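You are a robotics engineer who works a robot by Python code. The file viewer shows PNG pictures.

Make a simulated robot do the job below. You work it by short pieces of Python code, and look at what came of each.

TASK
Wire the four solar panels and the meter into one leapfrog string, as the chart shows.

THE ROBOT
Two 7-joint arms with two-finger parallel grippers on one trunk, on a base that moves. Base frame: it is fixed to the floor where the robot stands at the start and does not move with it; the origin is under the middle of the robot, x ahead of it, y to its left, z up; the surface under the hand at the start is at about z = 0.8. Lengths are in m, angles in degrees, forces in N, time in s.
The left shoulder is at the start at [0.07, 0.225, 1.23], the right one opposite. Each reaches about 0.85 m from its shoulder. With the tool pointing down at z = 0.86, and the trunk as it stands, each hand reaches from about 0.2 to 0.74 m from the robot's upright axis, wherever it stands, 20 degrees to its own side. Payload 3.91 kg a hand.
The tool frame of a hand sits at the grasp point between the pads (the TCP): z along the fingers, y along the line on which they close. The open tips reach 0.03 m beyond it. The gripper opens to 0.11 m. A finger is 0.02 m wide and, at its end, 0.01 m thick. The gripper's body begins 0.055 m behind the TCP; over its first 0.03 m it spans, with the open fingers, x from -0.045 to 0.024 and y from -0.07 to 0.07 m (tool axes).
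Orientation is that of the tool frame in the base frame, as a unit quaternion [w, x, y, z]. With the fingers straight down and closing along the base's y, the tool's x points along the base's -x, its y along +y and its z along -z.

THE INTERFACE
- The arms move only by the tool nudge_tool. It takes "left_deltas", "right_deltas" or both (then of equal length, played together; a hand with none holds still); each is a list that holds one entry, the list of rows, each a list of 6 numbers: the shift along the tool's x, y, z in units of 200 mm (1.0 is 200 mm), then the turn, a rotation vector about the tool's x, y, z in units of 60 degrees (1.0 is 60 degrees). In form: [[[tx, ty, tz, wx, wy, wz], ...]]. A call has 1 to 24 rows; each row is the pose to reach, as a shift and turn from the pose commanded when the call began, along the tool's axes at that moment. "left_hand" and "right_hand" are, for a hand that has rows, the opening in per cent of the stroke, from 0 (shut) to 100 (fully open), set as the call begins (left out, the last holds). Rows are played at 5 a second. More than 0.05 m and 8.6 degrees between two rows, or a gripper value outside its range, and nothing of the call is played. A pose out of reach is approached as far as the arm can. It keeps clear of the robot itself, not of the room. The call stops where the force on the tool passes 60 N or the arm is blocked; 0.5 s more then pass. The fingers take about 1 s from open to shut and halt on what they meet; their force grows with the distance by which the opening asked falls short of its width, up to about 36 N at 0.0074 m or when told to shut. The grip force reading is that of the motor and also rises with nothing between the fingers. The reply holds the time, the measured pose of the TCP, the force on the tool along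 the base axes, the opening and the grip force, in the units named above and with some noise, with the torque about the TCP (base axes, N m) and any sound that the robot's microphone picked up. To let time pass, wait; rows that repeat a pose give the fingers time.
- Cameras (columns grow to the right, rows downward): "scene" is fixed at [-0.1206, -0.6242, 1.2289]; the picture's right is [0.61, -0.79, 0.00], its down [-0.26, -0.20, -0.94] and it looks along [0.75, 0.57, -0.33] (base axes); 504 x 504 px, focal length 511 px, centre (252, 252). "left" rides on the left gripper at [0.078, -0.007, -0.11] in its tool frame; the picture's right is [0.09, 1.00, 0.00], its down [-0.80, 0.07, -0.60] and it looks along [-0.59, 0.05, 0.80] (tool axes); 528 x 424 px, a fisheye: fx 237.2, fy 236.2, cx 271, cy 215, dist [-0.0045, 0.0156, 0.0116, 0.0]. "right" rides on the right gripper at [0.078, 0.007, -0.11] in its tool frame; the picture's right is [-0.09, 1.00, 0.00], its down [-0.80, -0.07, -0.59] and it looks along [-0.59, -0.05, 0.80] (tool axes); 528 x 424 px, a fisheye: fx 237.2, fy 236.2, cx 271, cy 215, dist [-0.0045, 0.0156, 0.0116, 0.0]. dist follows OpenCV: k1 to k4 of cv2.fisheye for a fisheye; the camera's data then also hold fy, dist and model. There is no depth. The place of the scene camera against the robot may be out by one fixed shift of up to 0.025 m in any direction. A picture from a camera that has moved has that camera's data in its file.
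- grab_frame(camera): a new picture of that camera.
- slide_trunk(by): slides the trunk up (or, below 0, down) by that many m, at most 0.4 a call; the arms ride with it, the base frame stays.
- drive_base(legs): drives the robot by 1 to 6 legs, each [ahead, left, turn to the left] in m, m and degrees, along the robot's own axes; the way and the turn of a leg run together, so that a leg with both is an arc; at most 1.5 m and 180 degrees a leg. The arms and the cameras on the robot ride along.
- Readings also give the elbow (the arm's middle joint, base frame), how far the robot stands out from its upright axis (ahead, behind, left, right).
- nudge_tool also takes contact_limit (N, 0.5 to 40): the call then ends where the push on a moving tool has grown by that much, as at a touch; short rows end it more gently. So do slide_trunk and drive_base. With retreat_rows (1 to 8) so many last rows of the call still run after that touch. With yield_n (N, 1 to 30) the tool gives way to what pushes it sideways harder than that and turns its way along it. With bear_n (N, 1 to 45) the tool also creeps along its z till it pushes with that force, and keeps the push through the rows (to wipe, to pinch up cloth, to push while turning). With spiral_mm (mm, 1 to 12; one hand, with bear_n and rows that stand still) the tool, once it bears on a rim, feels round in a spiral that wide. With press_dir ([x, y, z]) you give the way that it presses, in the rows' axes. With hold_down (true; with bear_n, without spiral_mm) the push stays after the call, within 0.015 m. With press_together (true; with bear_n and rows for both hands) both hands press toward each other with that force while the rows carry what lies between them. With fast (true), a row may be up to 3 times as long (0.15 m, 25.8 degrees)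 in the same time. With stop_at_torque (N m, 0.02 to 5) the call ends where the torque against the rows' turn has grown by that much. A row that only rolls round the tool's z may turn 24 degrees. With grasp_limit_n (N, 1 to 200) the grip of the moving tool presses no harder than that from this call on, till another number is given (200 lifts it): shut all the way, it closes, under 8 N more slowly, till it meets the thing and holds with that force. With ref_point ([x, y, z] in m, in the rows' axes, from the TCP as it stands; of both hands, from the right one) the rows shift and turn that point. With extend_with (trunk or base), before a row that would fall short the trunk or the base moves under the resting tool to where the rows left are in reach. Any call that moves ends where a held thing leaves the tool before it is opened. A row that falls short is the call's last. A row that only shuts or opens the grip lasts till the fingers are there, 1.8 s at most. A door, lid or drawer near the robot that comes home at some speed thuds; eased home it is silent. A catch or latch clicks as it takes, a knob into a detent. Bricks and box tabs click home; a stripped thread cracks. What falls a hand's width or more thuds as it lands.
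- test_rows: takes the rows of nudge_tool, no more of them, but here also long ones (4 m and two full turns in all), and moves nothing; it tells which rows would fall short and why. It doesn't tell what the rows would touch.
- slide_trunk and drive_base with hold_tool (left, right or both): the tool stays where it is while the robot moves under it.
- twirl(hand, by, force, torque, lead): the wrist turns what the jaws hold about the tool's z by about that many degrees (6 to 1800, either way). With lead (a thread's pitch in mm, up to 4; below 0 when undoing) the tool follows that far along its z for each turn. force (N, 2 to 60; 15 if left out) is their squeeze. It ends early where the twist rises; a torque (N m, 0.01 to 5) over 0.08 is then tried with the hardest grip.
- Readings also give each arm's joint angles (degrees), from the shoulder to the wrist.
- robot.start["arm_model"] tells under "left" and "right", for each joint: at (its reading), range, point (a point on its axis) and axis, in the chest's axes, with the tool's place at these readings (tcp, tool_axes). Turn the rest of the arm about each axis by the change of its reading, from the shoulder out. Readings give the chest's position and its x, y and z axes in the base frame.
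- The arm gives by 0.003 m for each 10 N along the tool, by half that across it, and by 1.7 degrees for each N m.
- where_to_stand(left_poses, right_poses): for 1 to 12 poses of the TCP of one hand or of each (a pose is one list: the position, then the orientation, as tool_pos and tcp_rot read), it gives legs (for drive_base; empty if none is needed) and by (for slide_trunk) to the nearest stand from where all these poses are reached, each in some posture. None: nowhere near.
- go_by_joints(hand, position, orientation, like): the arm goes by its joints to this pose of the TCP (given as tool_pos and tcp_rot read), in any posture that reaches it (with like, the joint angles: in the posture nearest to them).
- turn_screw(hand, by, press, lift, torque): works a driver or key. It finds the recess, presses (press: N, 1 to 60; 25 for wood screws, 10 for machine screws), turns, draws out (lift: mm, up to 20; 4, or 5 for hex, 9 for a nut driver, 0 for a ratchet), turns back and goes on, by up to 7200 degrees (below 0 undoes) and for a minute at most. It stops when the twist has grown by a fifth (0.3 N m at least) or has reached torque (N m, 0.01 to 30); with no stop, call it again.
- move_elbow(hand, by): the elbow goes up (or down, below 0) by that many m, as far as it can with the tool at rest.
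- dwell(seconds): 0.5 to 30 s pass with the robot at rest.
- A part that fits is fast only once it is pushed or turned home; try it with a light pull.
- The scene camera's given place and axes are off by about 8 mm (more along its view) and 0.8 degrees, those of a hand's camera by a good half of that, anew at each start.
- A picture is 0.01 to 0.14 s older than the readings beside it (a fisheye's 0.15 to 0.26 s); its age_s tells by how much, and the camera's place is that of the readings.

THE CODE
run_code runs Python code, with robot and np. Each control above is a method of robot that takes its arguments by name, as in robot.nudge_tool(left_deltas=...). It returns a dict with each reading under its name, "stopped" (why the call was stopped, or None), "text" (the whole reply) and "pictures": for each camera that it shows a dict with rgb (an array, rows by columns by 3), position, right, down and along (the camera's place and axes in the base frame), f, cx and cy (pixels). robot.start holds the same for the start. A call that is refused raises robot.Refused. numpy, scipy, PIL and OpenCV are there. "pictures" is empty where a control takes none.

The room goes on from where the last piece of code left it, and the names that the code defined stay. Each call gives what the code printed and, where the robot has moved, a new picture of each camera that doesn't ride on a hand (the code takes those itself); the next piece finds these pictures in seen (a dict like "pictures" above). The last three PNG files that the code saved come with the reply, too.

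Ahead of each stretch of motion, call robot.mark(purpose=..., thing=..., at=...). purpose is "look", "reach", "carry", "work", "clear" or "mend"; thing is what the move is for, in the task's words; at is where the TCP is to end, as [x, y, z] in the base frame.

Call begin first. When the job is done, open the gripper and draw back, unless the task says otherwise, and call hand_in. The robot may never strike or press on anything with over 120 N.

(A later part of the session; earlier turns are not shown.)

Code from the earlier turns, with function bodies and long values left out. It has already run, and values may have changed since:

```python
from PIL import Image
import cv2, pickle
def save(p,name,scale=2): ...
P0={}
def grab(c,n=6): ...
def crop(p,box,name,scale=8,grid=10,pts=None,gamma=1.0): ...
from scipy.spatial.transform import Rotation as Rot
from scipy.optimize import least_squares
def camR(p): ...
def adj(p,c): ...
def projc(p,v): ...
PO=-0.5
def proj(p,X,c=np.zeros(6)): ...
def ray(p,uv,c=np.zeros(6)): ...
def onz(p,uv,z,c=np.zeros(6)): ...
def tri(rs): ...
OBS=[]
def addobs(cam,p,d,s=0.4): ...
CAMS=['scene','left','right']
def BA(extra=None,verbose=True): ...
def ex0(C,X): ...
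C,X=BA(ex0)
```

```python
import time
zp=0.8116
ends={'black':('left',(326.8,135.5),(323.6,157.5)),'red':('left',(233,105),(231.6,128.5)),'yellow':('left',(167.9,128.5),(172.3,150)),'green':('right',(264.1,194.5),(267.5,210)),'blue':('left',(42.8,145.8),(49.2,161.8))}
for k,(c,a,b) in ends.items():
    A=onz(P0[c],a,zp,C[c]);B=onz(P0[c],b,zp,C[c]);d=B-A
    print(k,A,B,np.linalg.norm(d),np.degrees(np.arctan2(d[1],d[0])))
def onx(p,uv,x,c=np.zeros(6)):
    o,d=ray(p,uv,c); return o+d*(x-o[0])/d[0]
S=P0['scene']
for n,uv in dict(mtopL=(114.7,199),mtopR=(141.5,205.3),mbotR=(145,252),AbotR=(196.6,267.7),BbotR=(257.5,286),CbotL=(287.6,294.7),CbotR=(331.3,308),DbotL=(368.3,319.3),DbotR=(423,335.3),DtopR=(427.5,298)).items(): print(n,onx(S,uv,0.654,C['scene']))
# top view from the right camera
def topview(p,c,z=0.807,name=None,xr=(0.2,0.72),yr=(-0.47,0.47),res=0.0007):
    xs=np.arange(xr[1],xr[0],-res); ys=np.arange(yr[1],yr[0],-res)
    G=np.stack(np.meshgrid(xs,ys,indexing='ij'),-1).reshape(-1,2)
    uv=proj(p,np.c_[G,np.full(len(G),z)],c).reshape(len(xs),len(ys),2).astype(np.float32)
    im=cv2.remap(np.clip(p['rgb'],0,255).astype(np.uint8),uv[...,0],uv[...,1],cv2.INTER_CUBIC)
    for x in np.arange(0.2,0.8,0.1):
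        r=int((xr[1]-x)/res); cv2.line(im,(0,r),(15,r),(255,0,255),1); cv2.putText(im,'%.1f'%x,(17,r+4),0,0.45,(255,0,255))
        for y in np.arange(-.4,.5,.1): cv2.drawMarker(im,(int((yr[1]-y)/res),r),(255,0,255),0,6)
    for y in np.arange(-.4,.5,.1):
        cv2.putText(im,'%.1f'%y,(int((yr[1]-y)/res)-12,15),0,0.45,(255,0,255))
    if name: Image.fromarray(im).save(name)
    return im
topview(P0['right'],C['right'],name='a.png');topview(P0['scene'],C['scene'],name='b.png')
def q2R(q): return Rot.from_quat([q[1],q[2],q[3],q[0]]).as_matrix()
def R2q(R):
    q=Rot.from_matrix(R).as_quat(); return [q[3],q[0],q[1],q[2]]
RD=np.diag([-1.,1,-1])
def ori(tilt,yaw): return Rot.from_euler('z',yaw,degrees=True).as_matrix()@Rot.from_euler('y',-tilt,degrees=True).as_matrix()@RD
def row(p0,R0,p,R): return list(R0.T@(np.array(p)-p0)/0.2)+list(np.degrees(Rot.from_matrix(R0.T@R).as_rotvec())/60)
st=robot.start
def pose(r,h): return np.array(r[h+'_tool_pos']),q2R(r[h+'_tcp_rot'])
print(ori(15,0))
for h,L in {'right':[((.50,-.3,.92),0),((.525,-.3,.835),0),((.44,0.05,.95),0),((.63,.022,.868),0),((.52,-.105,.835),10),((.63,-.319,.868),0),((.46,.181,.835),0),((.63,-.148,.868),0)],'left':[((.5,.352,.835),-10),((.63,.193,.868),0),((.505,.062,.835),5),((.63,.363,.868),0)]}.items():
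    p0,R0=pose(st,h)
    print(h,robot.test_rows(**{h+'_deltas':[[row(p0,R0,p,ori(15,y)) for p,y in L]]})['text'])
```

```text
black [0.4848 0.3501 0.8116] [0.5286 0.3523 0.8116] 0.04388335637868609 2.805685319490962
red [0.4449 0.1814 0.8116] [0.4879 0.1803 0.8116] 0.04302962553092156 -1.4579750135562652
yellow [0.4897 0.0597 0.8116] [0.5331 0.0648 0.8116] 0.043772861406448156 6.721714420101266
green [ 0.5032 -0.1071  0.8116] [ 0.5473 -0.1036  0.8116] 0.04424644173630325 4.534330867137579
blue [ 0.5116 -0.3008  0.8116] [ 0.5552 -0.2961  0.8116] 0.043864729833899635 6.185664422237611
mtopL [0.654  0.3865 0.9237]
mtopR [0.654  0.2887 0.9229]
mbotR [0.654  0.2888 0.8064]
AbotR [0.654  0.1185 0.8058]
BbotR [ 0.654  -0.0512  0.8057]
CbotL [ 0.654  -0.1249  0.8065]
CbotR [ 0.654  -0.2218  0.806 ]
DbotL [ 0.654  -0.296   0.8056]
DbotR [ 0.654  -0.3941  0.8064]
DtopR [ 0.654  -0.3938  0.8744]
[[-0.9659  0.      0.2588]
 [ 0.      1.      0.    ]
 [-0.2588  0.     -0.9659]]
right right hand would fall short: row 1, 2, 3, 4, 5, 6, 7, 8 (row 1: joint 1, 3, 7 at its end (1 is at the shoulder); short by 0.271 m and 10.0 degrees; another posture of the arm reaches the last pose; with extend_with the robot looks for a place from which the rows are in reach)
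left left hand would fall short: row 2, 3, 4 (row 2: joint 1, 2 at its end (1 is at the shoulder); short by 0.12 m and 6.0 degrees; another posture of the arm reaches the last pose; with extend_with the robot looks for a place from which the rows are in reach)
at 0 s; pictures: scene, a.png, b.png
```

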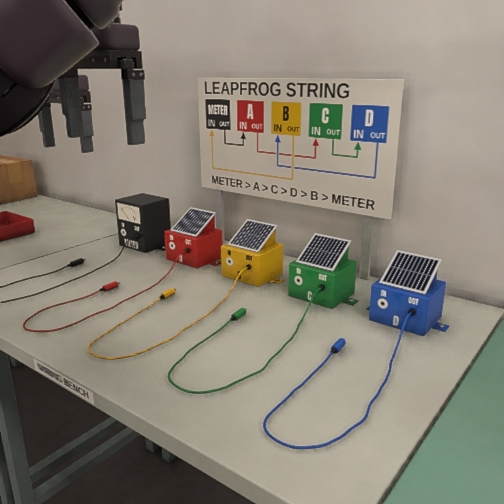

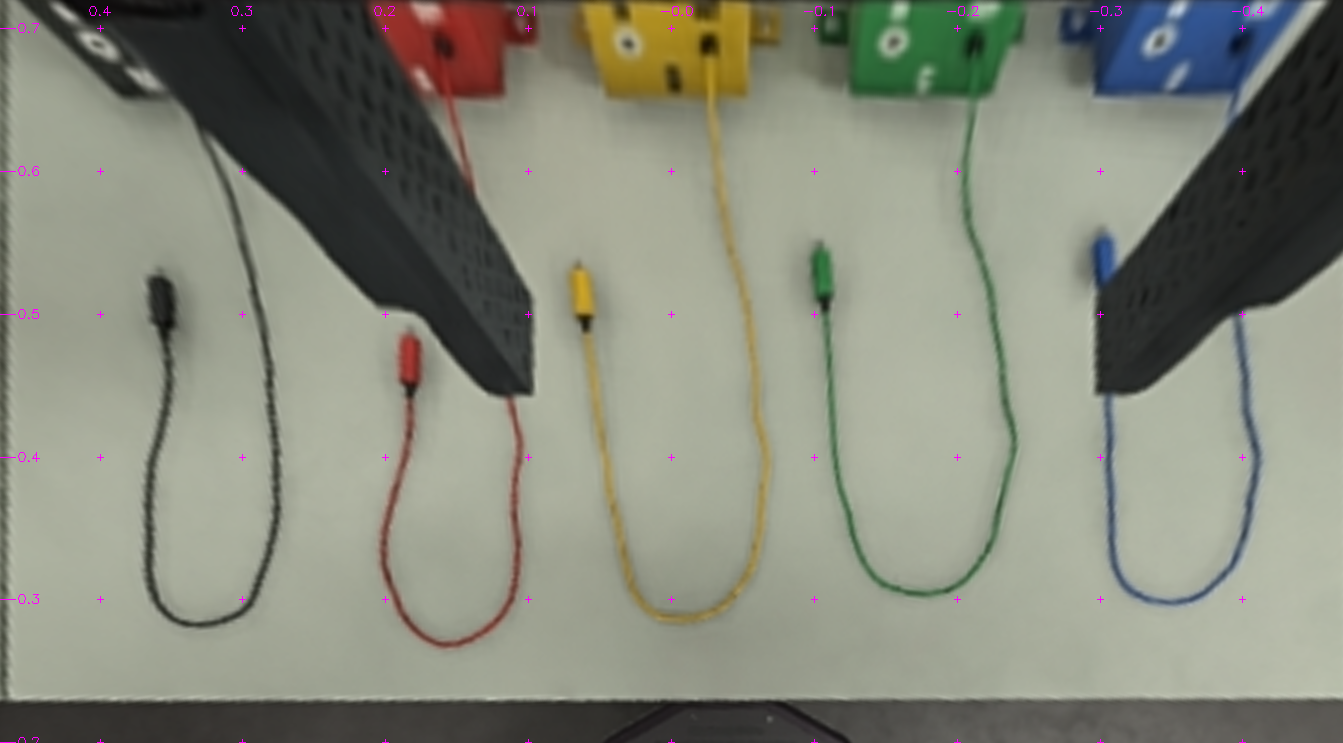

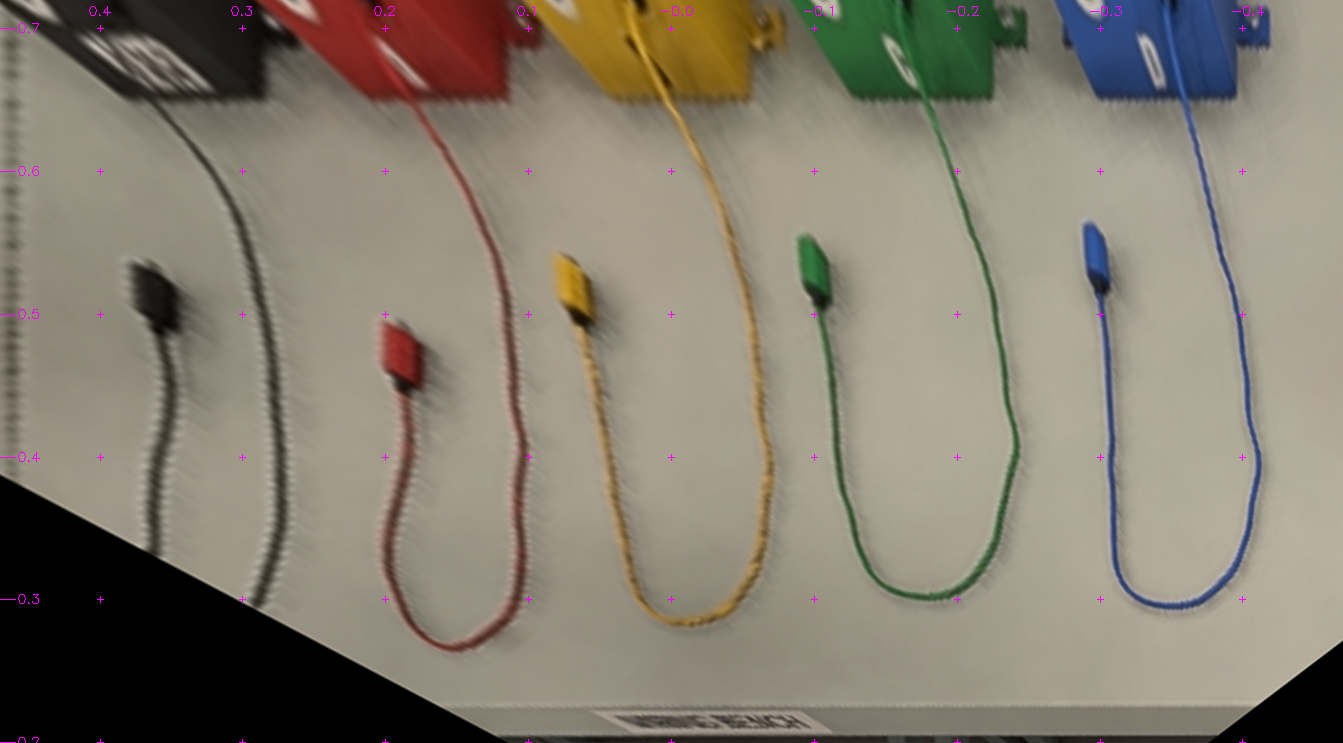

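```python
AM=robot.start['arm_model']
CH=np.array(st['chest position']); CR=np.array(st['chest axes']).T
def FK(h,q,dz=0,full=False):
    m=AM[h]; R=np.eye(3); t=np.zeros(3); pts=[];ax=[]
    for i in range(7):
        a=np.array(m['axis'][i]);a=a/np.linalg.norm(a);p=np.array(m['point'][i])
        pts.append(R@p+t); ax.append(R@a)
        Ri=Rot.from_rotvec(a*np.radians(q[i]-m['at'][i])).as_matrix()
        t=R@(p-Ri@p)+t; R=R@Ri
    P=CR@(R@np.array(m['tcp'])+t)+CH+[0,0,dz]; RR=CR@R@np.array(m['tool_axes']).T
    if full: return P,RR,np.array(pts)@CR.T+CH+[0,0,dz],np.array(ax)@CR.T
    return P,RR
def IK(h,p,R,q0,dz=0,wm=1.0,it=150,wq=0):
    lo,hi=np.array(AM[h]['range']).T; q=np.array(q0,float)
    for k in range(it):
        P,RR,pts,ax=FK(h,q,dz,True)
        e=np.r_[p-P,0.2*Rot.from_matrix(R@RR.T).as_rotvec()]
        J=np.r_[np.cross(ax,P-pts).T,0.2*ax.T]
        Jp=J.T@np.linalg.inv(J@J.T+1e-5*np.eye(6))
        g=(np.exp(-(q-lo)/12)-np.exp(-(hi-q)/12))*0.15*wm*(k<it-15)
        dq=np.degrees(Jp@e+(np.eye(7)-Jp@J)@g)
        dq*=min(1,8/(np.abs(dq).max()+1e-9))
        q=np.clip(q+dq,lo,hi)
    return q,np.linalg.norm(e),np.min(np.minimum(q-lo,hi-q)),pts[3]
for h in AM: print(FK(h,AM[h]['at']))
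rng=np.random.default_rng(0)
for h,p in [('right',(.525,-.3,.835)),('right',(.63,.022,.868)),('left',(.5,.352,.835)),('left',(.63,.193,.868))]:
    lo,hi=np.array(AM[h]['range']).T; sols=[]
    for i in range(25):
        q,e,m,el=IK(h,np.array(p),ori(15,0),rng.uniform(lo,hi) if i else AM[h]['at'],it=100)
        if e<0.002 and not any(np.abs(q-s).max()<15 for s in sols): sols.append(q); print(h,p,i,q.round(0),round(m),el)
```

```text
(array([0.4469, 0.2419, 1.1092]), array([[-1.    ,  0.0001,  0.0024],
       [ 0.0001,  1.    ,  0.    ],
       [-0.0024, -0.    , -1.    ]]))
(array([ 0.2951, -0.0739,  1.1647]), array([[-1.    , -0.0001,  0.0028],
       [-0.0001,  1.    ,  0.001 ],
       [-0.0028,  0.001 , -1.    ]]))
right (0.525, -0.3, 0.835) 3 [ 104.  -23.  138.   96.   41.   -5. -161.] 0 [ 0.3468 -0.1208  1.2835]
right (0.525, -0.3, 0.835) 11 [ 60.  57. -75.  92. -65. -23. 116.] 19 [ 0.2281 -0.4668  1.1443]
right (0.525, -0.3, 0.835) 12 [  85.   56. -110.   94.  -54.  -13.  126.] 30 [ 0.2531 -0.4634  1.2085]
right (0.525, -0.3, 0.835) 18 [  9.  -1.   9.  98.  15. -92. -24.] 22 [ 0.1348 -0.2263  0.9365]
right (0.525, -0.3, 0.835) 23 [ 12.   2.   2.  95.  48. -92. -49.] 23 [ 0.1509 -0.2353  0.9407]
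right (0.63, 0.022, 0.868) 1 [ 47.  -9. -26.  51. -45. -81.  72.] 14 [ 0.2976 -0.1701  1.0416]
right (0.63, 0.022, 0.868) 7 [  82.   -6. -102.   40.  -67.   -8.  137.] 17 [ 0.363  -0.1732  1.1869]
right (0.63, 0.022, 0.868) 11 [ 64.  -5. -53.  38. -70. -52. 109.] 14 [ 0.3435 -0.1821  1.1128]
right (0.63, 0.022, 0.868) 13 [ 39. -13. -26.  59.  -2. -86.  30.] 10 [ 0.2674 -0.1522  1.0155]
right (0.63, 0.022, 0.868) 24 [ 40. -18. -27.  55.  33. -84.  -1.] 5 [ 0.2642 -0.1264  1.0231]
left (0.5, 0.352, 0.835) 0 [-63. 134.  19. 100. -27.  -0. 138.] 3 [0.2685 0.4354 1.3103]
left (0.5, 0.352, 0.835) 1 [  80.   66. -103.   96.  -54.  -14.  117.] 30 [0.2063 0.4906 1.2008]
left (0.5, 0.352, 0.835) 5 [ 10.   2.  11.  98.  46. -94. -57.] 21 [0.1394 0.2367 0.9378]
left (0.5, 0.352, 0.835) 6 [  8.  -0.  14.  99.  30. -93. -45.] 22 [0.1315 0.2283 0.9358]
left (0.5, 0.352, 0.835) 13 [ 10.  -5.  30.  99. -30. -93.  -0.] 18 [0.1386 0.2095 0.9377]
left (0.5, 0.352, 0.835) 15 [ 42.  63. -54.  94. -67. -25. 107.] 17 [0.1785 0.4851 1.1272]
left (0.5, 0.352, 0.835) 20 [  7.  -3.  22. 101.   1. -93. -23.] 20 [0.1275 0.216  0.9351]
left (0.63, 0.193, 0.868) 1 [ 67.  29. -68.  63. -74. -29. 113.] 10 [0.3222 0.3537 1.1296]
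left (0.63, 0.193, 0.868) 3 [ 29.  -1.  -2.  77. -13. -90.  15.] 22 [0.2309 0.221  0.9761]
left (0.63, 0.193, 0.868) 4 [  97.   25. -125.   71.  -51.    5.  140.] 22 [0.3485 0.3358 1.2515]
left (0.63, 0.193, 0.868) 8 [ 78.  30. -90.  66. -68. -15. 122.] 16 [0.3333 0.3582 1.174 ]
left (0.63, 0.193, 0.868) 11 [ 29.  -2.  -8.  76.  24. -90. -16.] 21 [0.2335 0.2118 0.978 ]
left (0.63, 0.193, 0.868) 12 [ 33.  -4. -10.  71.  52. -89. -41.] 19 [0.2494 0.1973 0.9903]
left (0.63, 0.193, 0.868) 24 [ 35.   3.   2.  69. -58. -87.  56.] 26 [0.2579 0.2403 0.9959]
at 0 s; pictures: none, as the robot has not moved
```

```python
seqR=[(.50,-.3,.95),(.525,-.3,.835),(.44,0.08,.92),(.63,.022,.868),(.52,-.105,.835),(.63,-.319,.868),(.46,.181,.835),(.63,-.148,.868)]
seqL=[(.47,.352,.95),(.5,.352,.835),(.63,.193,.868),(.505,.062,.835),(.63,.363,.868)]
fam={'out':[85,56,-110,94,-54,-13,126],'low':[9,-1,9,98,15,-92,-24]}
for dz in [0,-0.08]:
  for h,seq in [('right',seqR),('left',seqL)]:
    for fn,q in fam.items():
        print(h,fn,dz)
        for p in seq:
            q,e,m,el=IK(h,np.array(p),ori(15,0),q,dz,it=60)
            print('   ',p,q.round(0),round(e,4),round(m),el)
for h,p in [('right',seqR[0]),('left',seqL[0])]:
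    for fn,q in fam.items():
        q,e,m,el=IK(h,np.array(p),ori(15,0),q,it=60)
        print(h,fn,q.round(0))
        for s in np.linspace(0,1,7):
            P,RR,pts,ax=FK(h,np.array(AM[h]['at'])*(1-s)+q*s,0,True); print('   ',P,RR[:,2],RR[:,0],pts[3])
```

```text
-6. -102.   40.  -67.   -8.  137.] 0.0 17 [ 0.363  -0.1733  1.1868]
    (0.52, -0.105, 0.835) [  81.   29. -103.   90.  -64.  -21.  149.] 0.0 20 [ 0.3382 -0.353   1.1816]
    (0.63, -0.319, 0.868) [  87.   42. -108.   66.  -58.   -1.  116.] 0.0 26 [ 0.3062 -0.4112  1.213 ]
    (0.46, 0.181, 0.835) [ 65. -21. -85.  48. -77. -40. 152.] 0.0 2 [ 0.319  -0.0994  1.1185]
    (0.63, -0.148, 0.868) [ 80.  24. -93.  64. -67. -14. 128.] 0.0 17 [ 0.3478 -0.3296  1.1798]
right low 0
    (0.5, -0.3, 0.95) [  12.    5.    6.  113.   15. -111.  -20.] 0.0 4 [ 0.1513 -0.2554  0.9422]
    (0.525, -0.3, 0.835) [  9.  -0.   8.  98.  17. -92. -25.] 0.0 23 [ 0.1354 -0.227   0.9367]
    (0.44, 0.08, 0.92) [  25.   -3.  -55.   98.   21. -108.   34.] 0.0 7 [ 0.2077 -0.1924  0.9649]
    (0.63, 0.022, 0.868) [ 39. -13. -27.  59.   3. -86.  26.] 0.0 10 [ 0.2662 -0.1498  1.0152]
    (0.52, -0.105, 0.835) [ 10.   2. -20.  97.   1. -92.  19.] 0.0 23 [ 0.142  -0.2285  0.9382]
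    (0.63, -0.319, 0.868) [ 30.   3.  13.  75.  -9. -90.  -4.] 0.0 25 [ 0.2356 -0.2485  0.9801]
    (0.46, 0.181, 0.835) [ 28. -18. -55.  68.   4. -90.  52.] 0.0 5 [ 0.2098 -0.1164  0.9874]
    (0.63, -0.148, 0.868) [ 30.  -2.  -7.  75. -13. -90.  21.] 0.0 21 [ 0.2354 -0.213   0.9793]
left out 0
    (0.47, 0.352, 0.95) [ 104.   75. -111.  111.  -70.   -8.  125.] 0.0 14 [0.1663 0.5086 1.2468]
    (0.5, 0.352, 0.835) [  84.   66. -109.   97.  -53.  -13.  118.] 0.0 31 [0.2098 0.4896 1.2086]
    (0.63, 0.193, 0.868) [  87.   29. -107.   68.  -60.   -5.  130.] 0.0 24 [0.3414 0.3525 1.2114]
    (0.505, 0.062, 0.835) [  80.   23. -103.   90.  -67.  -23.  155.] 0.0 17 [0.349  0.3225 1.1758]
    (0.63, 0.363, 0.868) [  87.   45. -108.   63.  -57.    2.  111.] 0.0 27 [0.2959 0.4219 1.2122]
left low 0
    (0.47, 0.352, 0.95) [   9.    4.   16.  116.   15. -112.  -30.] 0.0 3 [0.1373 0.2516 0.9384]
    (0.5, 0.352, 0.835) [  7.  -1.  17. 100.  18. -93. -35.] 0.0 22 [0.1281 0.2226 0.9351]
    (0.63, 0.193, 0.868) [ 29.  -2.  -7.  76.  21. -90. -14.] 0.0 21 [0.2326 0.2126 0.9775]
    (0.505, 0.062, 0.835) [ 13.   3. -34.  96.  29. -93.   5.] 0.0 22 [0.1544 0.2286 0.9416]
    (0.63, 0.363, 0.868) [ 32.   5.  15.  72.  11. -89. -27.] 0.0 26 [0.2449 0.2529 0.9872]
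right out -0.08
    (0.5, -0.3, 0.95) [ 125.   61. -122.  110.  -73.    4.  137.] 0.0 11 [ 0.2097 -0.4788  1.2332]
    (0.525, -0.3, 0.835) [ 101.   58. -116.  100.  -62.   -7.  131.] 0.0 22 [ 0.2433 -0.4704  1.1747]
    (0.44, 0.08, 0.92) [ 98.  -0. -93.  92. -84.  -7. 172.] 0.0382 0 [ 0.3672 -0.2048  1.1914]
    (0.63, 0.022, 0.868) [  96.   -5. -110.   50.  -69.    5.  147.] 0.0 15 [ 0.3666 -0.1819  1.1738]
    (0.52, -0.105, 0.835) [  97.   29. -110.   98.  -67.  -10.  158.] 0.0 14 [ 0.3408 -0.3544  1.1752]
    (0.63, -0.319, 0.868) [ 101.   43. -116.   72.  -62.    6.  122.] 0.0 22 [ 0.2997 -0.4163  1.1878]
    (0.46, 0.181, 0.835) [ 84. -21. -95.  58. -82. -17. 168.] 0.0 2 [ 0.341  -0.0984  1.1216]
    (0.63, -0.148, 0.868) [  99.   24. -111.   72.  -66.    2.  140.] 0.0 18 [ 0.3499 -0.3298  1.1865]
right low -0.08
    (0.5, -0.3, 0.95) [  22.    4.    9.  116.    6. -115.  -14.] 0.0414 0 [ 0.2005 -0.2522  0.8805]
    (0.525, -0.3, 0.835) [  13.    3.    8.  106.   12. -104.  -19.] 0.0 11 [ 0.1574 -0.2424  0.8629]
    (0.44, 0.08, 0.92) [  29.   -9.  -49.  103.   10. -115.   40.] 0.019 0 [ 0.2256 -0.1656  0.8999]
    (0.63, 0.022, 0.868) [ 43. -14. -26.  66.   5. -96.  24.] 0.0 9 [ 0.2792 -0.1461  0.9493]
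    (0.52, -0.105, 0.835) [  16.    2.  -22.  104.    9. -104.   14.] 0.0 11 [ 0.1694 -0.2291  0.8664]
    (0.63, -0.319, 0.868) [  34.    4.    9.   81.    4. -101.  -14.] 0.0 14 [ 0.2548 -0.251   0.9143]
    (0.46, 0.181, 0.835) [  32.  -20.  -55.   75.   15. -101.   42.] 0.0 3 [ 0.2249 -0.1091  0.9203]
    (0.63, -0.148, 0.868) [  34.   -2.  -11.   82.    7. -101.    4.] 0.0 14 [ 0.2544 -0.2096  0.9131]
left out -0.08
    (0.47, 0.352, 0.95) [ 126.   73. -121.  113.  -78.    1.  128.] 0.0 6 [0.1605 0.5059 1.2036]
    (0.5, 0.352, 0.835) [ 101.   68. -115.  103.  -62.   -8.  123.] 0.0 22 [0.1968 0.4964 1.1659]
    (0.63, 0.193, 0.868) [ 101.   29. -114.   74.  -64.    3.  137.] 0.0 20 [0.3368 0.356  1.1936]
    (0.505, 0.062, 0.835) [  95.   23. -107.   97.  -70.  -12.  164.] 0.0 8 [0.3532 0.324  1.1683]
    (0.63, 0.363, 0.868) [ 101.   46. -115.   69.  -62.    7.  115.] 0.0 22 [0.2885 0.4282 1.1835]
left low -0.08
    (0.47, 0.352, 0.95) [  20.    5.   18.  119.    5. -115.  -23.] 0.0505 0 [0.1895 0.257  0.8761]
    (0.5, 0.352, 0.835) [  11.    2.   17.  108.   12. -105.  -28.] 0.0 10 [0.1479 0.2415 0.8602]
    (0.63, 0.193, 0.868) [  34.    0.   -8.   83.   16. -102.   -8.] 0.0 13 [0.2526 0.2239 0.9112]
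    (0.505, 0.062, 0.835) [  18.    4.  -33.  104.   20. -105.   13.] 0.0 10 [0.1807 0.2347 0.8708]
    (0.63, 0.363, 0.868) [  36.    7.   12.   78.   11. -100.  -25.] 0.0 15 [0.2607 0.2646 0.9211]
right out [ 105.   63. -114.  108.  -67.   -7.  134.]
    [ 0.2951 -0.0739  1.1647] [ 0.0028  0.001  -1.    ] [-1.     -0.0001 -0.0028] [ 0.2581 -0.369   1.4161]
    [ 0.3436 -0.0781  1.1495] [ 0.0308  0.1085 -0.9936] [-0.5306  0.8443  0.0757] [ 0.2636 -0.3918  1.3896]
    [ 0.3924 -0.0953  1.1263] [ 0.0786  0.1792 -0.9807] [0.4517 0.8706 0.1953] [ 0.2643 -0.4133  1.3626]
    [ 0.4373 -0.1266  1.0939] [ 0.138   0.2054 -0.9689] [0.9889 0.0262 0.1464] [ 0.2602 -0.4335  1.3356]
    [ 0.4734 -0.1719  1.0524] [ 0.1971  0.183  -0.9632] [ 0.5283 -0.8474 -0.0529] [ 0.2515 -0.4521  1.3096]
    [ 0.4958 -0.2304  1.0034] [ 0.2418  0.1128 -0.9638] [-0.4643 -0.8587 -0.2169] [ 0.2382 -0.4689  1.2853]
    [ 0.5  -0.3   0.95] [ 0.2588 -0.     -0.966 ] [-0.9659 -0.     -0.2588] [ 0.2209 -0.4838  1.2636]
right low [  12.    5.    6.  113.   15. -111.  -20.]
    [ 0.2951 -0.0739  1.1647] [ 0.0028  0.001  -1.    ] [-1.     -0.0001 -0.0028] [ 0.2581 -0.369   1.4161]
    [0.3074 0.0743 1.188 ] [ 0.0925  0.5357 -0.8394] [-0.9824  0.1864  0.0107] [ 0.3181 -0.3486  1.3478]
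    [0.3247 0.1664 1.3036] [ 0.1523  0.9375 -0.3128] [-0.7816  0.308   0.5425] [ 0.3511 -0.3288  1.2592]
    [0.4254 0.1252 1.4203] [0.4849 0.8467 0.2189] [-0.1712 -0.1535  0.9732] [ 0.3505 -0.3098  1.1615]
    [ 0.5726 -0.0317  1.3899] [0.9185 0.3569 0.1705] [ 0.2538 -0.8623  0.4382] [ 0.3144 -0.2914  1.0676]
    [ 0.6229 -0.2049  1.1852] [ 0.8854 -0.0599 -0.461 ] [-0.2802 -0.86   -0.4265] [ 0.2454 -0.2733  0.9905]
    [ 0.5  -0.3   0.95] [ 0.2588 -0.     -0.966 ] [-0.9659 -0.     -0.2588] [ 0.1513 -0.2554  0.9422]
left out [ 104.   75. -111.  111.  -70.   -8.  125.]
    [0.4469 0.2419 1.1092] [ 0.0024  0.     -1.    ] [-1.      0.0001 -0.0024] [0.2084 0.4131 1.4188]
    [0.4426 0.3826 1.1315] [ 0.16    0.0501 -0.9859] [-0.9462 -0.277  -0.1676] [0.1213 0.4576 1.4126]
    [0.4112 0.4653 1.1036] [ 0.2379  0.0182 -0.9711] [-0.8611 -0.4586 -0.2195] [0.0595 0.4924 1.3656]
    [0.3989 0.4764 1.0414] [ 0.2691 -0.0711 -0.9605] [-0.8345 -0.5151 -0.1957] [0.0401 0.5149 1.3006]
    [0.4156 0.4334 0.9838] [ 0.2644 -0.1508 -0.9526] [-0.8815 -0.4384 -0.1753] [0.0637 0.5244 1.2461]
    [0.4437 0.377  0.953 ] [ 0.2451 -0.1432 -0.9589] [-0.9467 -0.2488 -0.2048] [0.1143 0.5216 1.2251]
    [0.47  0.352 0.95 ] [ 0.2588  0.     -0.9659] [-0.9659 -0.     -0.2588] [0.1663 0.5086 1.2468]
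left low [   9.    4.   16.  116.   15. -112.  -30.]
    [0.4469 0.2419 1.1092] [ 0.0024  0.     -1.    ] [-1.      0.0001 -0.0024] [0.2084 0.4131 1.4188]
    [0.5367 0.3035 1.1455] [ 0.5333 -0.1572 -0.8312] [-0.7884  0.2638 -0.5557] [0.1461 0.4883 1.3521]
    [0.5855 0.3927 1.195 ] [ 0.8915 -0.0439 -0.451 ] [-0.4092  0.3491 -0.843 ] [0.0956 0.5229 1.2536]
    [0.5775 0.4969 1.2034] [ 0.9308  0.313  -0.1891] [-0.3029  0.3704 -0.8781] [0.0696 0.5115 1.1415]
    [0.5333 0.5583 1.1339] [ 0.7202  0.623  -0.3054] [-0.5214  0.1955 -0.8306] [0.0726 0.4559 1.0386]
    [0.4921 0.5128 1.0188] [ 0.4604  0.5422 -0.7029] [-0.8056 -0.0775 -0.5874] [0.0995 0.3646 0.9659]
    [0.47  0.352 0.95 ] [ 0.2588  0.     -0.9659] [-0.9659 -0.     -0.2588] [0.1373 0.2516 0.9384]
at 0 s; pictures: none, as the robot has not moved
```

```python
from scipy.interpolate import splprep,splev
from scipy.linalg import solve_banded
def tv(u,v): return (0.72-v*0.0007,0.47-u*0.0007)
leads={'black':[(0.65,0.311),(0.58,0.305)]+[tv(*a) for a in [(258,315),(272,400),(277,500),(262,580),(235,615),(195,625),(158,605),(148,550),(152,465),(168,390),(165,338)]],
'red':[(0.65,0.141),(0.58,0.135)]+[tv(*a) for a in [(506,315),(520,440),(516,520),(513,595),(485,632),(445,645),(402,615),(384,550),(398,480),(410,398)]],
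'yellow':[(0.65,-0.03),(0.58,-0.035)]+[tv(*a) for a in [(747,315),(758,420),(766,470),(757,555),(725,605),(675,620),(632,592),(608,480),(585,332)]],
'green':[(0.65,-0.2),(0.58,-0.205)]+[tv(*a) for a in [(992,300),(1005,385),(1014,445),(995,535),(960,583),(915,593),(865,565),(835,460),(824,312)]],
'blue':[(0.65,-0.371),(0.58,-0.376)]+[tv(*a) for a in [(1238,320),(1250,420),(1257,465),(1238,555),(1205,592),(1160,602),(1118,575),(1110,470),(1106,298)]]}
def resamp(P,n):
    P=np.array(P); tck,u=splprep(P.T,s=0,k=3); Q=np.array(splev(np.linspace(0,1,500),tck)).T
    s=np.r_[0,np.cumsum(np.linalg.norm(np.diff(Q,axis=0),axis=1))]
    return np.array([np.interp(np.linspace(0,s[-1],n),s,Q[:,i]) for i in range(Q.shape[1])]).T,s[-1]
def simlead(name,path,B=4e-5,mu=0.7,v=0.15,n=33):
    P=np.array(leads[name]); z=np.zeros(len(P)); z[0]=0.036; z[1]=0.012; z[-1]=0.004
    x,L=resamp(np.c_[P,z],n); l=L/(n-1); x[:,2]=np.maximum(x[:,2],0); x[1]=x[0]-[l,0,0]
    W=np.vstack([x[-1],np.array(path)]); s=np.r_[0,np.cumsum(np.linalg.norm(np.diff(W,axis=0),axis=1))]
    dt=0.001; g=9.81; vel=np.zeros_like(x); w=np.ones(n); w[:2]=0; w[-2:]=0
    d0=(x[-1]-x[-2]);d0/=np.linalg.norm(d0)
    for k in range(int((s[-1]/v+0.6)/dt)):
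        ss=min(s[-1],k*dt*v); e=np.array([np.interp(ss,s,W[:,i]) for i in range(3)])
        c=x[:-2]-2*x[1:-1]+x[2:]; a=np.zeros_like(x); a[:-2]-=c;a[1:-1]+=2*c;a[2:]-=c
        a*=B*g/l**4; a[:,2]-=g; vel=(vel+a*dt)*(1-8*dt); xn=x+vel*dt*w[:,None]
        f=min(1,ss/0.1); d=d0*(1-f)+np.array([1.,0,0])*f; xn[-1]=e; xn[-2]=e-d/np.linalg.norm(d)*l
        if k==0: lam=np.zeros(n-3)
        def corr(xn,lam,t):
            xn[1:-2]+=w[1:-2,None]*t*lam[:,None]; xn[2:-1]-=w[2:-1,None]*t*lam[:,None]
        D=np.diff(x[1:-1],axis=0);t=D/np.linalg.norm(D,axis=1)[:,None]
        lam*=0.9; corr(xn,lam,t)
        pen=np.maximum(0,-xn[:,2])*w; xn[:,2]+=pen; dd=xn[:,:2]-x[:,:2]; nd=np.linalg.norm(dd,axis=1)+1e-12
        xn[:,:2]-=dd*np.minimum(1,mu*pen/nd)[:,None]
        D=np.diff(xn[1:-1],axis=0);ln=np.linalg.norm(D,axis=1);t=D/ln[:,None]
        ab=np.zeros((3,n-3));ab[1]=w[1:-2]+w[2:-1]+1e-3;o=-w[2:-2]*np.sum(t[:-1]*t[1:],1);ab[0,1:]=o;ab[2,:-1]=o
        dl=solve_banded((1,1),ab,ln-l); corr(xn,dl,t); lam+=dl
        vel=(xn-x)/dt; x=xn
    return x,L
sock=dict(M=.363,A=.193,B=.0224,C=-.148,D=-.3187)
def fin(s): return [(0.585,sock[s],0.04),(0.612,sock[s],0.036)]
cases=[('green',[(0.52,-0.13,0.05)]+fin('D')),('green',[(0.57,-0.12,0.05),(0.59,-0.2,0.05)]+fin('D')),('blue',[(0.50,-0.27,0.05)]+fin('B')),('blue',[(0.44,-0.24,0.06),(0.42,-0.05,0.07),(0.46,0.09,0.07),(0.53,0.07,0.06)]+fin('B')),('black',[(0.5,0.32,0.05)]+fin('A')),('red',[(0.44,0.15,0.05)]+fin('C')),('yellow',[(0.49,0.09,0.05)]+fin('M'))]
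im=topview(P0['right'],C['right']).copy()
cols=[(0,255,0),(0,120,0),(0,200,255),(0,0,200),(0,0,0),(255,0,0),(255,150,0)]
t0=time.time()
for (nm,path),col in zip(cases,cols):
    x,L=simlead(nm,path); print(nm,L,time.time()-t0)
    cv2.polylines(im,[np.c_[(0.47-x[:,1])/.0007,(0.72-x[:,0])/.0007].astype(np.int32)],False,col,2)
Image.fromarray(im).save('a.png')
```

```text
green 0.6153363062522728 0.8819007873535156
green 0.6153363062522728 1.7092576026916504
blue 0.6372184947307389 2.7549428939819336
blue 0.6372184947307389 4.128095626831055
black 0.6264874873169675 4.900579214096069
red 0.613132023224275 6.2778308391571045
yellow 0.6336900984801133 7.529489755630493
at 0 s; pictures: a.png
```

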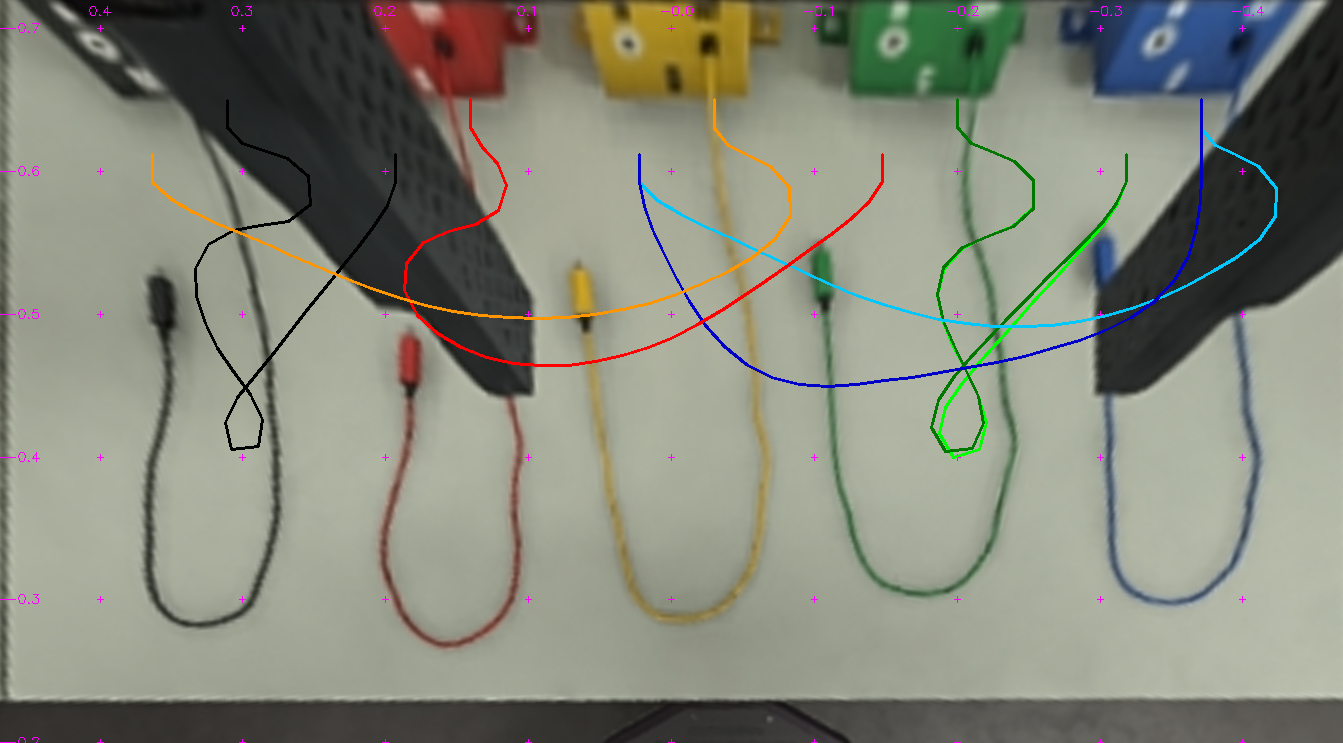

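```python
for h in ['left','right']:
    p0,R0=pose(st,h); p=P0[h]
    print(h,R0.T@(p['position']-p0),R0.T@camR(p))
    pts=[p0+R0@np.array([sx*.01,sy*.055,z]) for sx in(1,-1) for sy in (1,-1) for z in (0.03,0.0)]
    uv=proj(p,np.array(pts)); print(uv)
    a=crop(p,(150,150,220,230),None,10,pts=uv,gamma=.7);b=crop(p,(320,150,390,230),None,10,pts=uv,gamma=.7)
    Image.fromarray(np.hstack([np.array(a),np.array(b)])).save(h+'.png')
```

```text
left [ 0.0789 -0.0054 -0.1099] [[ 0.0892 -0.7997 -0.5937]
 [ 0.996   0.0728  0.0515]
 [ 0.002  -0.596   0.803 ]]
[[349.2687 180.0843]
 [362.7972 204.4049]
 [188.268  167.2807]
 [173.1759 190.0148]
 [342.2587 203.8315]
 [353.207  230.2417]
 [190.733  192.4128]
 [177.7868 217.7769]]
right [ 0.0786  0.0077 -0.1108] [[-0.0883 -0.8017 -0.5912]
 [ 0.9961 -0.0716 -0.0517]
 [-0.0009 -0.5934  0.8049]]
[[349.3513 167.2172]
 [363.8439 189.7335]
 [189.1829 180.0202]
 [175.2916 203.986 ]
 [347.0899 192.3626]
 [359.5388 217.5596]
 [196.2283 203.6485]
 [184.9234 229.7099]]
at 0 s; pictures: left.png, right.png
```

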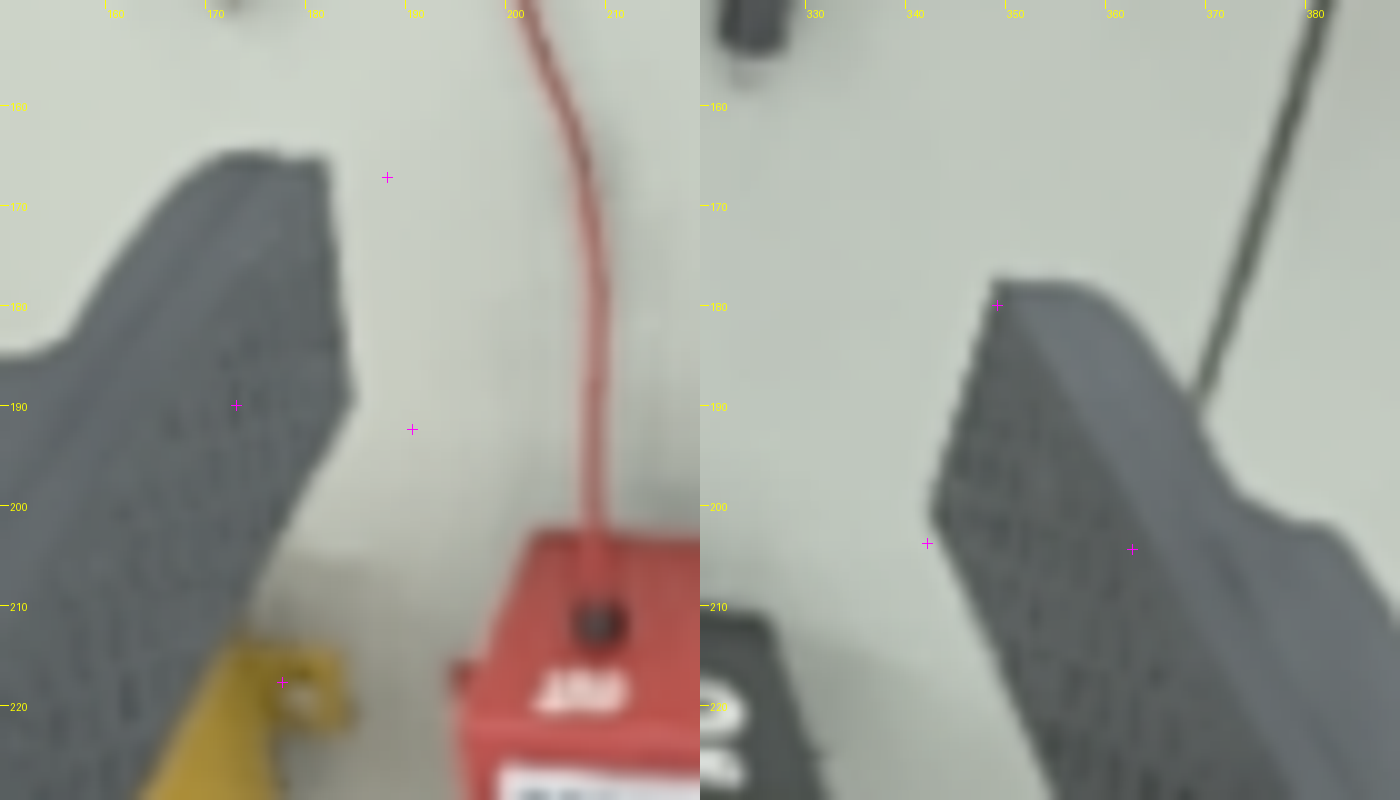

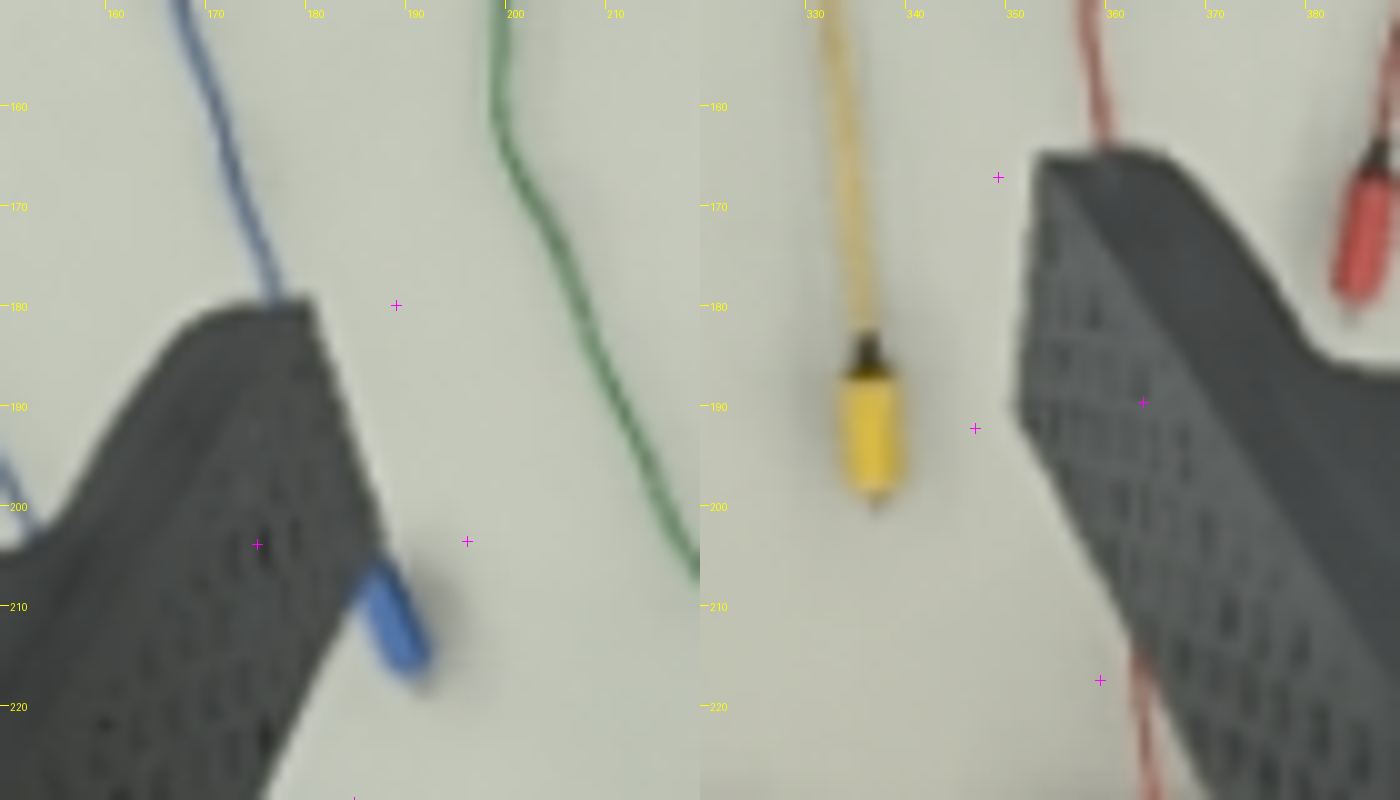

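```python
TILT=12
Rg=ori(TILT,4); pg=np.array([0.51,-0.302,0.927])
q,e,m,el=IK('right',pg,Rg,fam['out'],it=80); print(q,e,m)
robot.mark(purpose='reach',thing='blue plug of panel D',at=pg.tolist())
r=robot.go_by_joints(hand='right',position=pg.tolist(),orientation=R2q(Rg),like=q.tolist())
print(r['text'])
P1=grab('right',8); save(P1,'a.png',2)
```

```text
[ 102.9658   59.2365 -115.3193  101.9642  -65.358    -3.7958  127.7133] 2.326554022036786e-16 18.64197197899945
t: 7.0
left_tool_pos: [0.4497, 0.2417, 1.1079]
left_tcp_rot: [-0.001, 0.001, 1.0, 0.001]
left_contact_force: [0.4, 0.1, 0.2]
left_torque: [-0.02, 0.0, 0.02]
left_finger_gap: 0.1098
left_gripper_force: 0.1
left_joint angles: [-32.6, 138.3, 42.6, 111.4, -72.3, 35.3, 147.9]
left_elbow: [0.2077, 0.4131, 1.4198]
right_tool_pos: [0.5102, -0.3021, 0.9266]
right_tcp_rot: [0.103, -0.035, 0.994, 0.004]
right_contact_force: [0.6, 0.1, 0.1]
right_torque: [-0.01, 0.0, -0.01]
right_finger_gap: 0.1099
right_gripper_force: 0.2
right_joint angles: [104.8, 59.6, -117.3, 103.1, -64.8, -3.4, 128.3]
right_elbow: [0.2337, -0.4753, 1.2649]
trunk travel left (down, up): [-0.725, 0.215]
robot x, y, heading: [0.0027, -0.0048, 0.3]
stands out: [0.543, 0.265, 0.494, 0.551]
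chest position: [0.0041, -0.0001, 1.2309]
chest axes: [[1.0, 0.0, -0.0038], [0.0, 1.0, 0.0003], [0.0038, -0.0003, 1.0]]
at 7 s; pictures: scene, a.png
```

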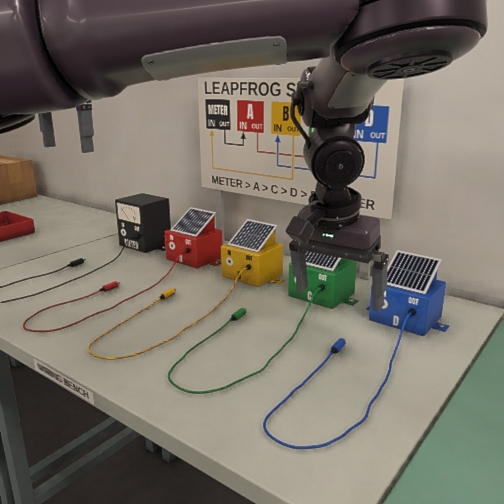

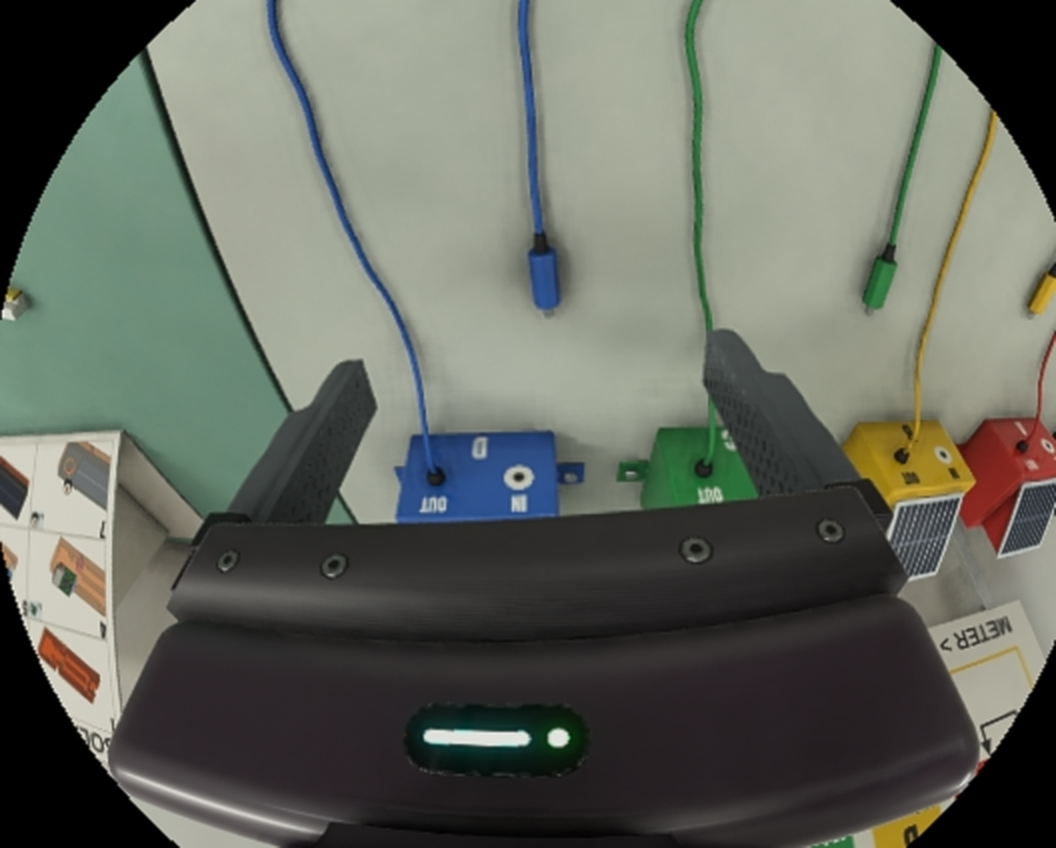

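```python
a=crop(P1,(250,105,295,170),None,14);b=crop(P1,(415,115,460,180),None,14)
Image.fromarray(np.hstack([np.array(a),np.array(b)])).save('a.png')
crop(P1,(195,205,375,265),'b.png',8)
crop(P1,(420,125,528,245),'c.png',9)
p0,R0=pose(r,'right')
L=[((.529,-.3,.839),4),((.47,-.24,.9),0),((.45,-0.05,.9),0),((.49,0.09,.9),0),((.63,.022,.87),0),((.52,-.105,.839),4),((.63,-.319,.87),0),((.5,-.1,.92),0),((.44,.181,.90),0),((.46,.181,.839),-1),((.63,-.148,.87),0)]
print(robot.test_rows(right_deltas=[[row(p0,R0,p,ori(12,y)) for p,y in L]])['text'])
```

```text
right hand would fall short: row 9, 10, 11 (row 9: the arm would meet the other arm; short by 0.042 m and 0.0 degrees; another posture of the arm reaches the last pose; with extend_with the robot looks for a place from which the rows are in reach)
at 7 s; pictures: scene, a.png, b.png, c.png
```

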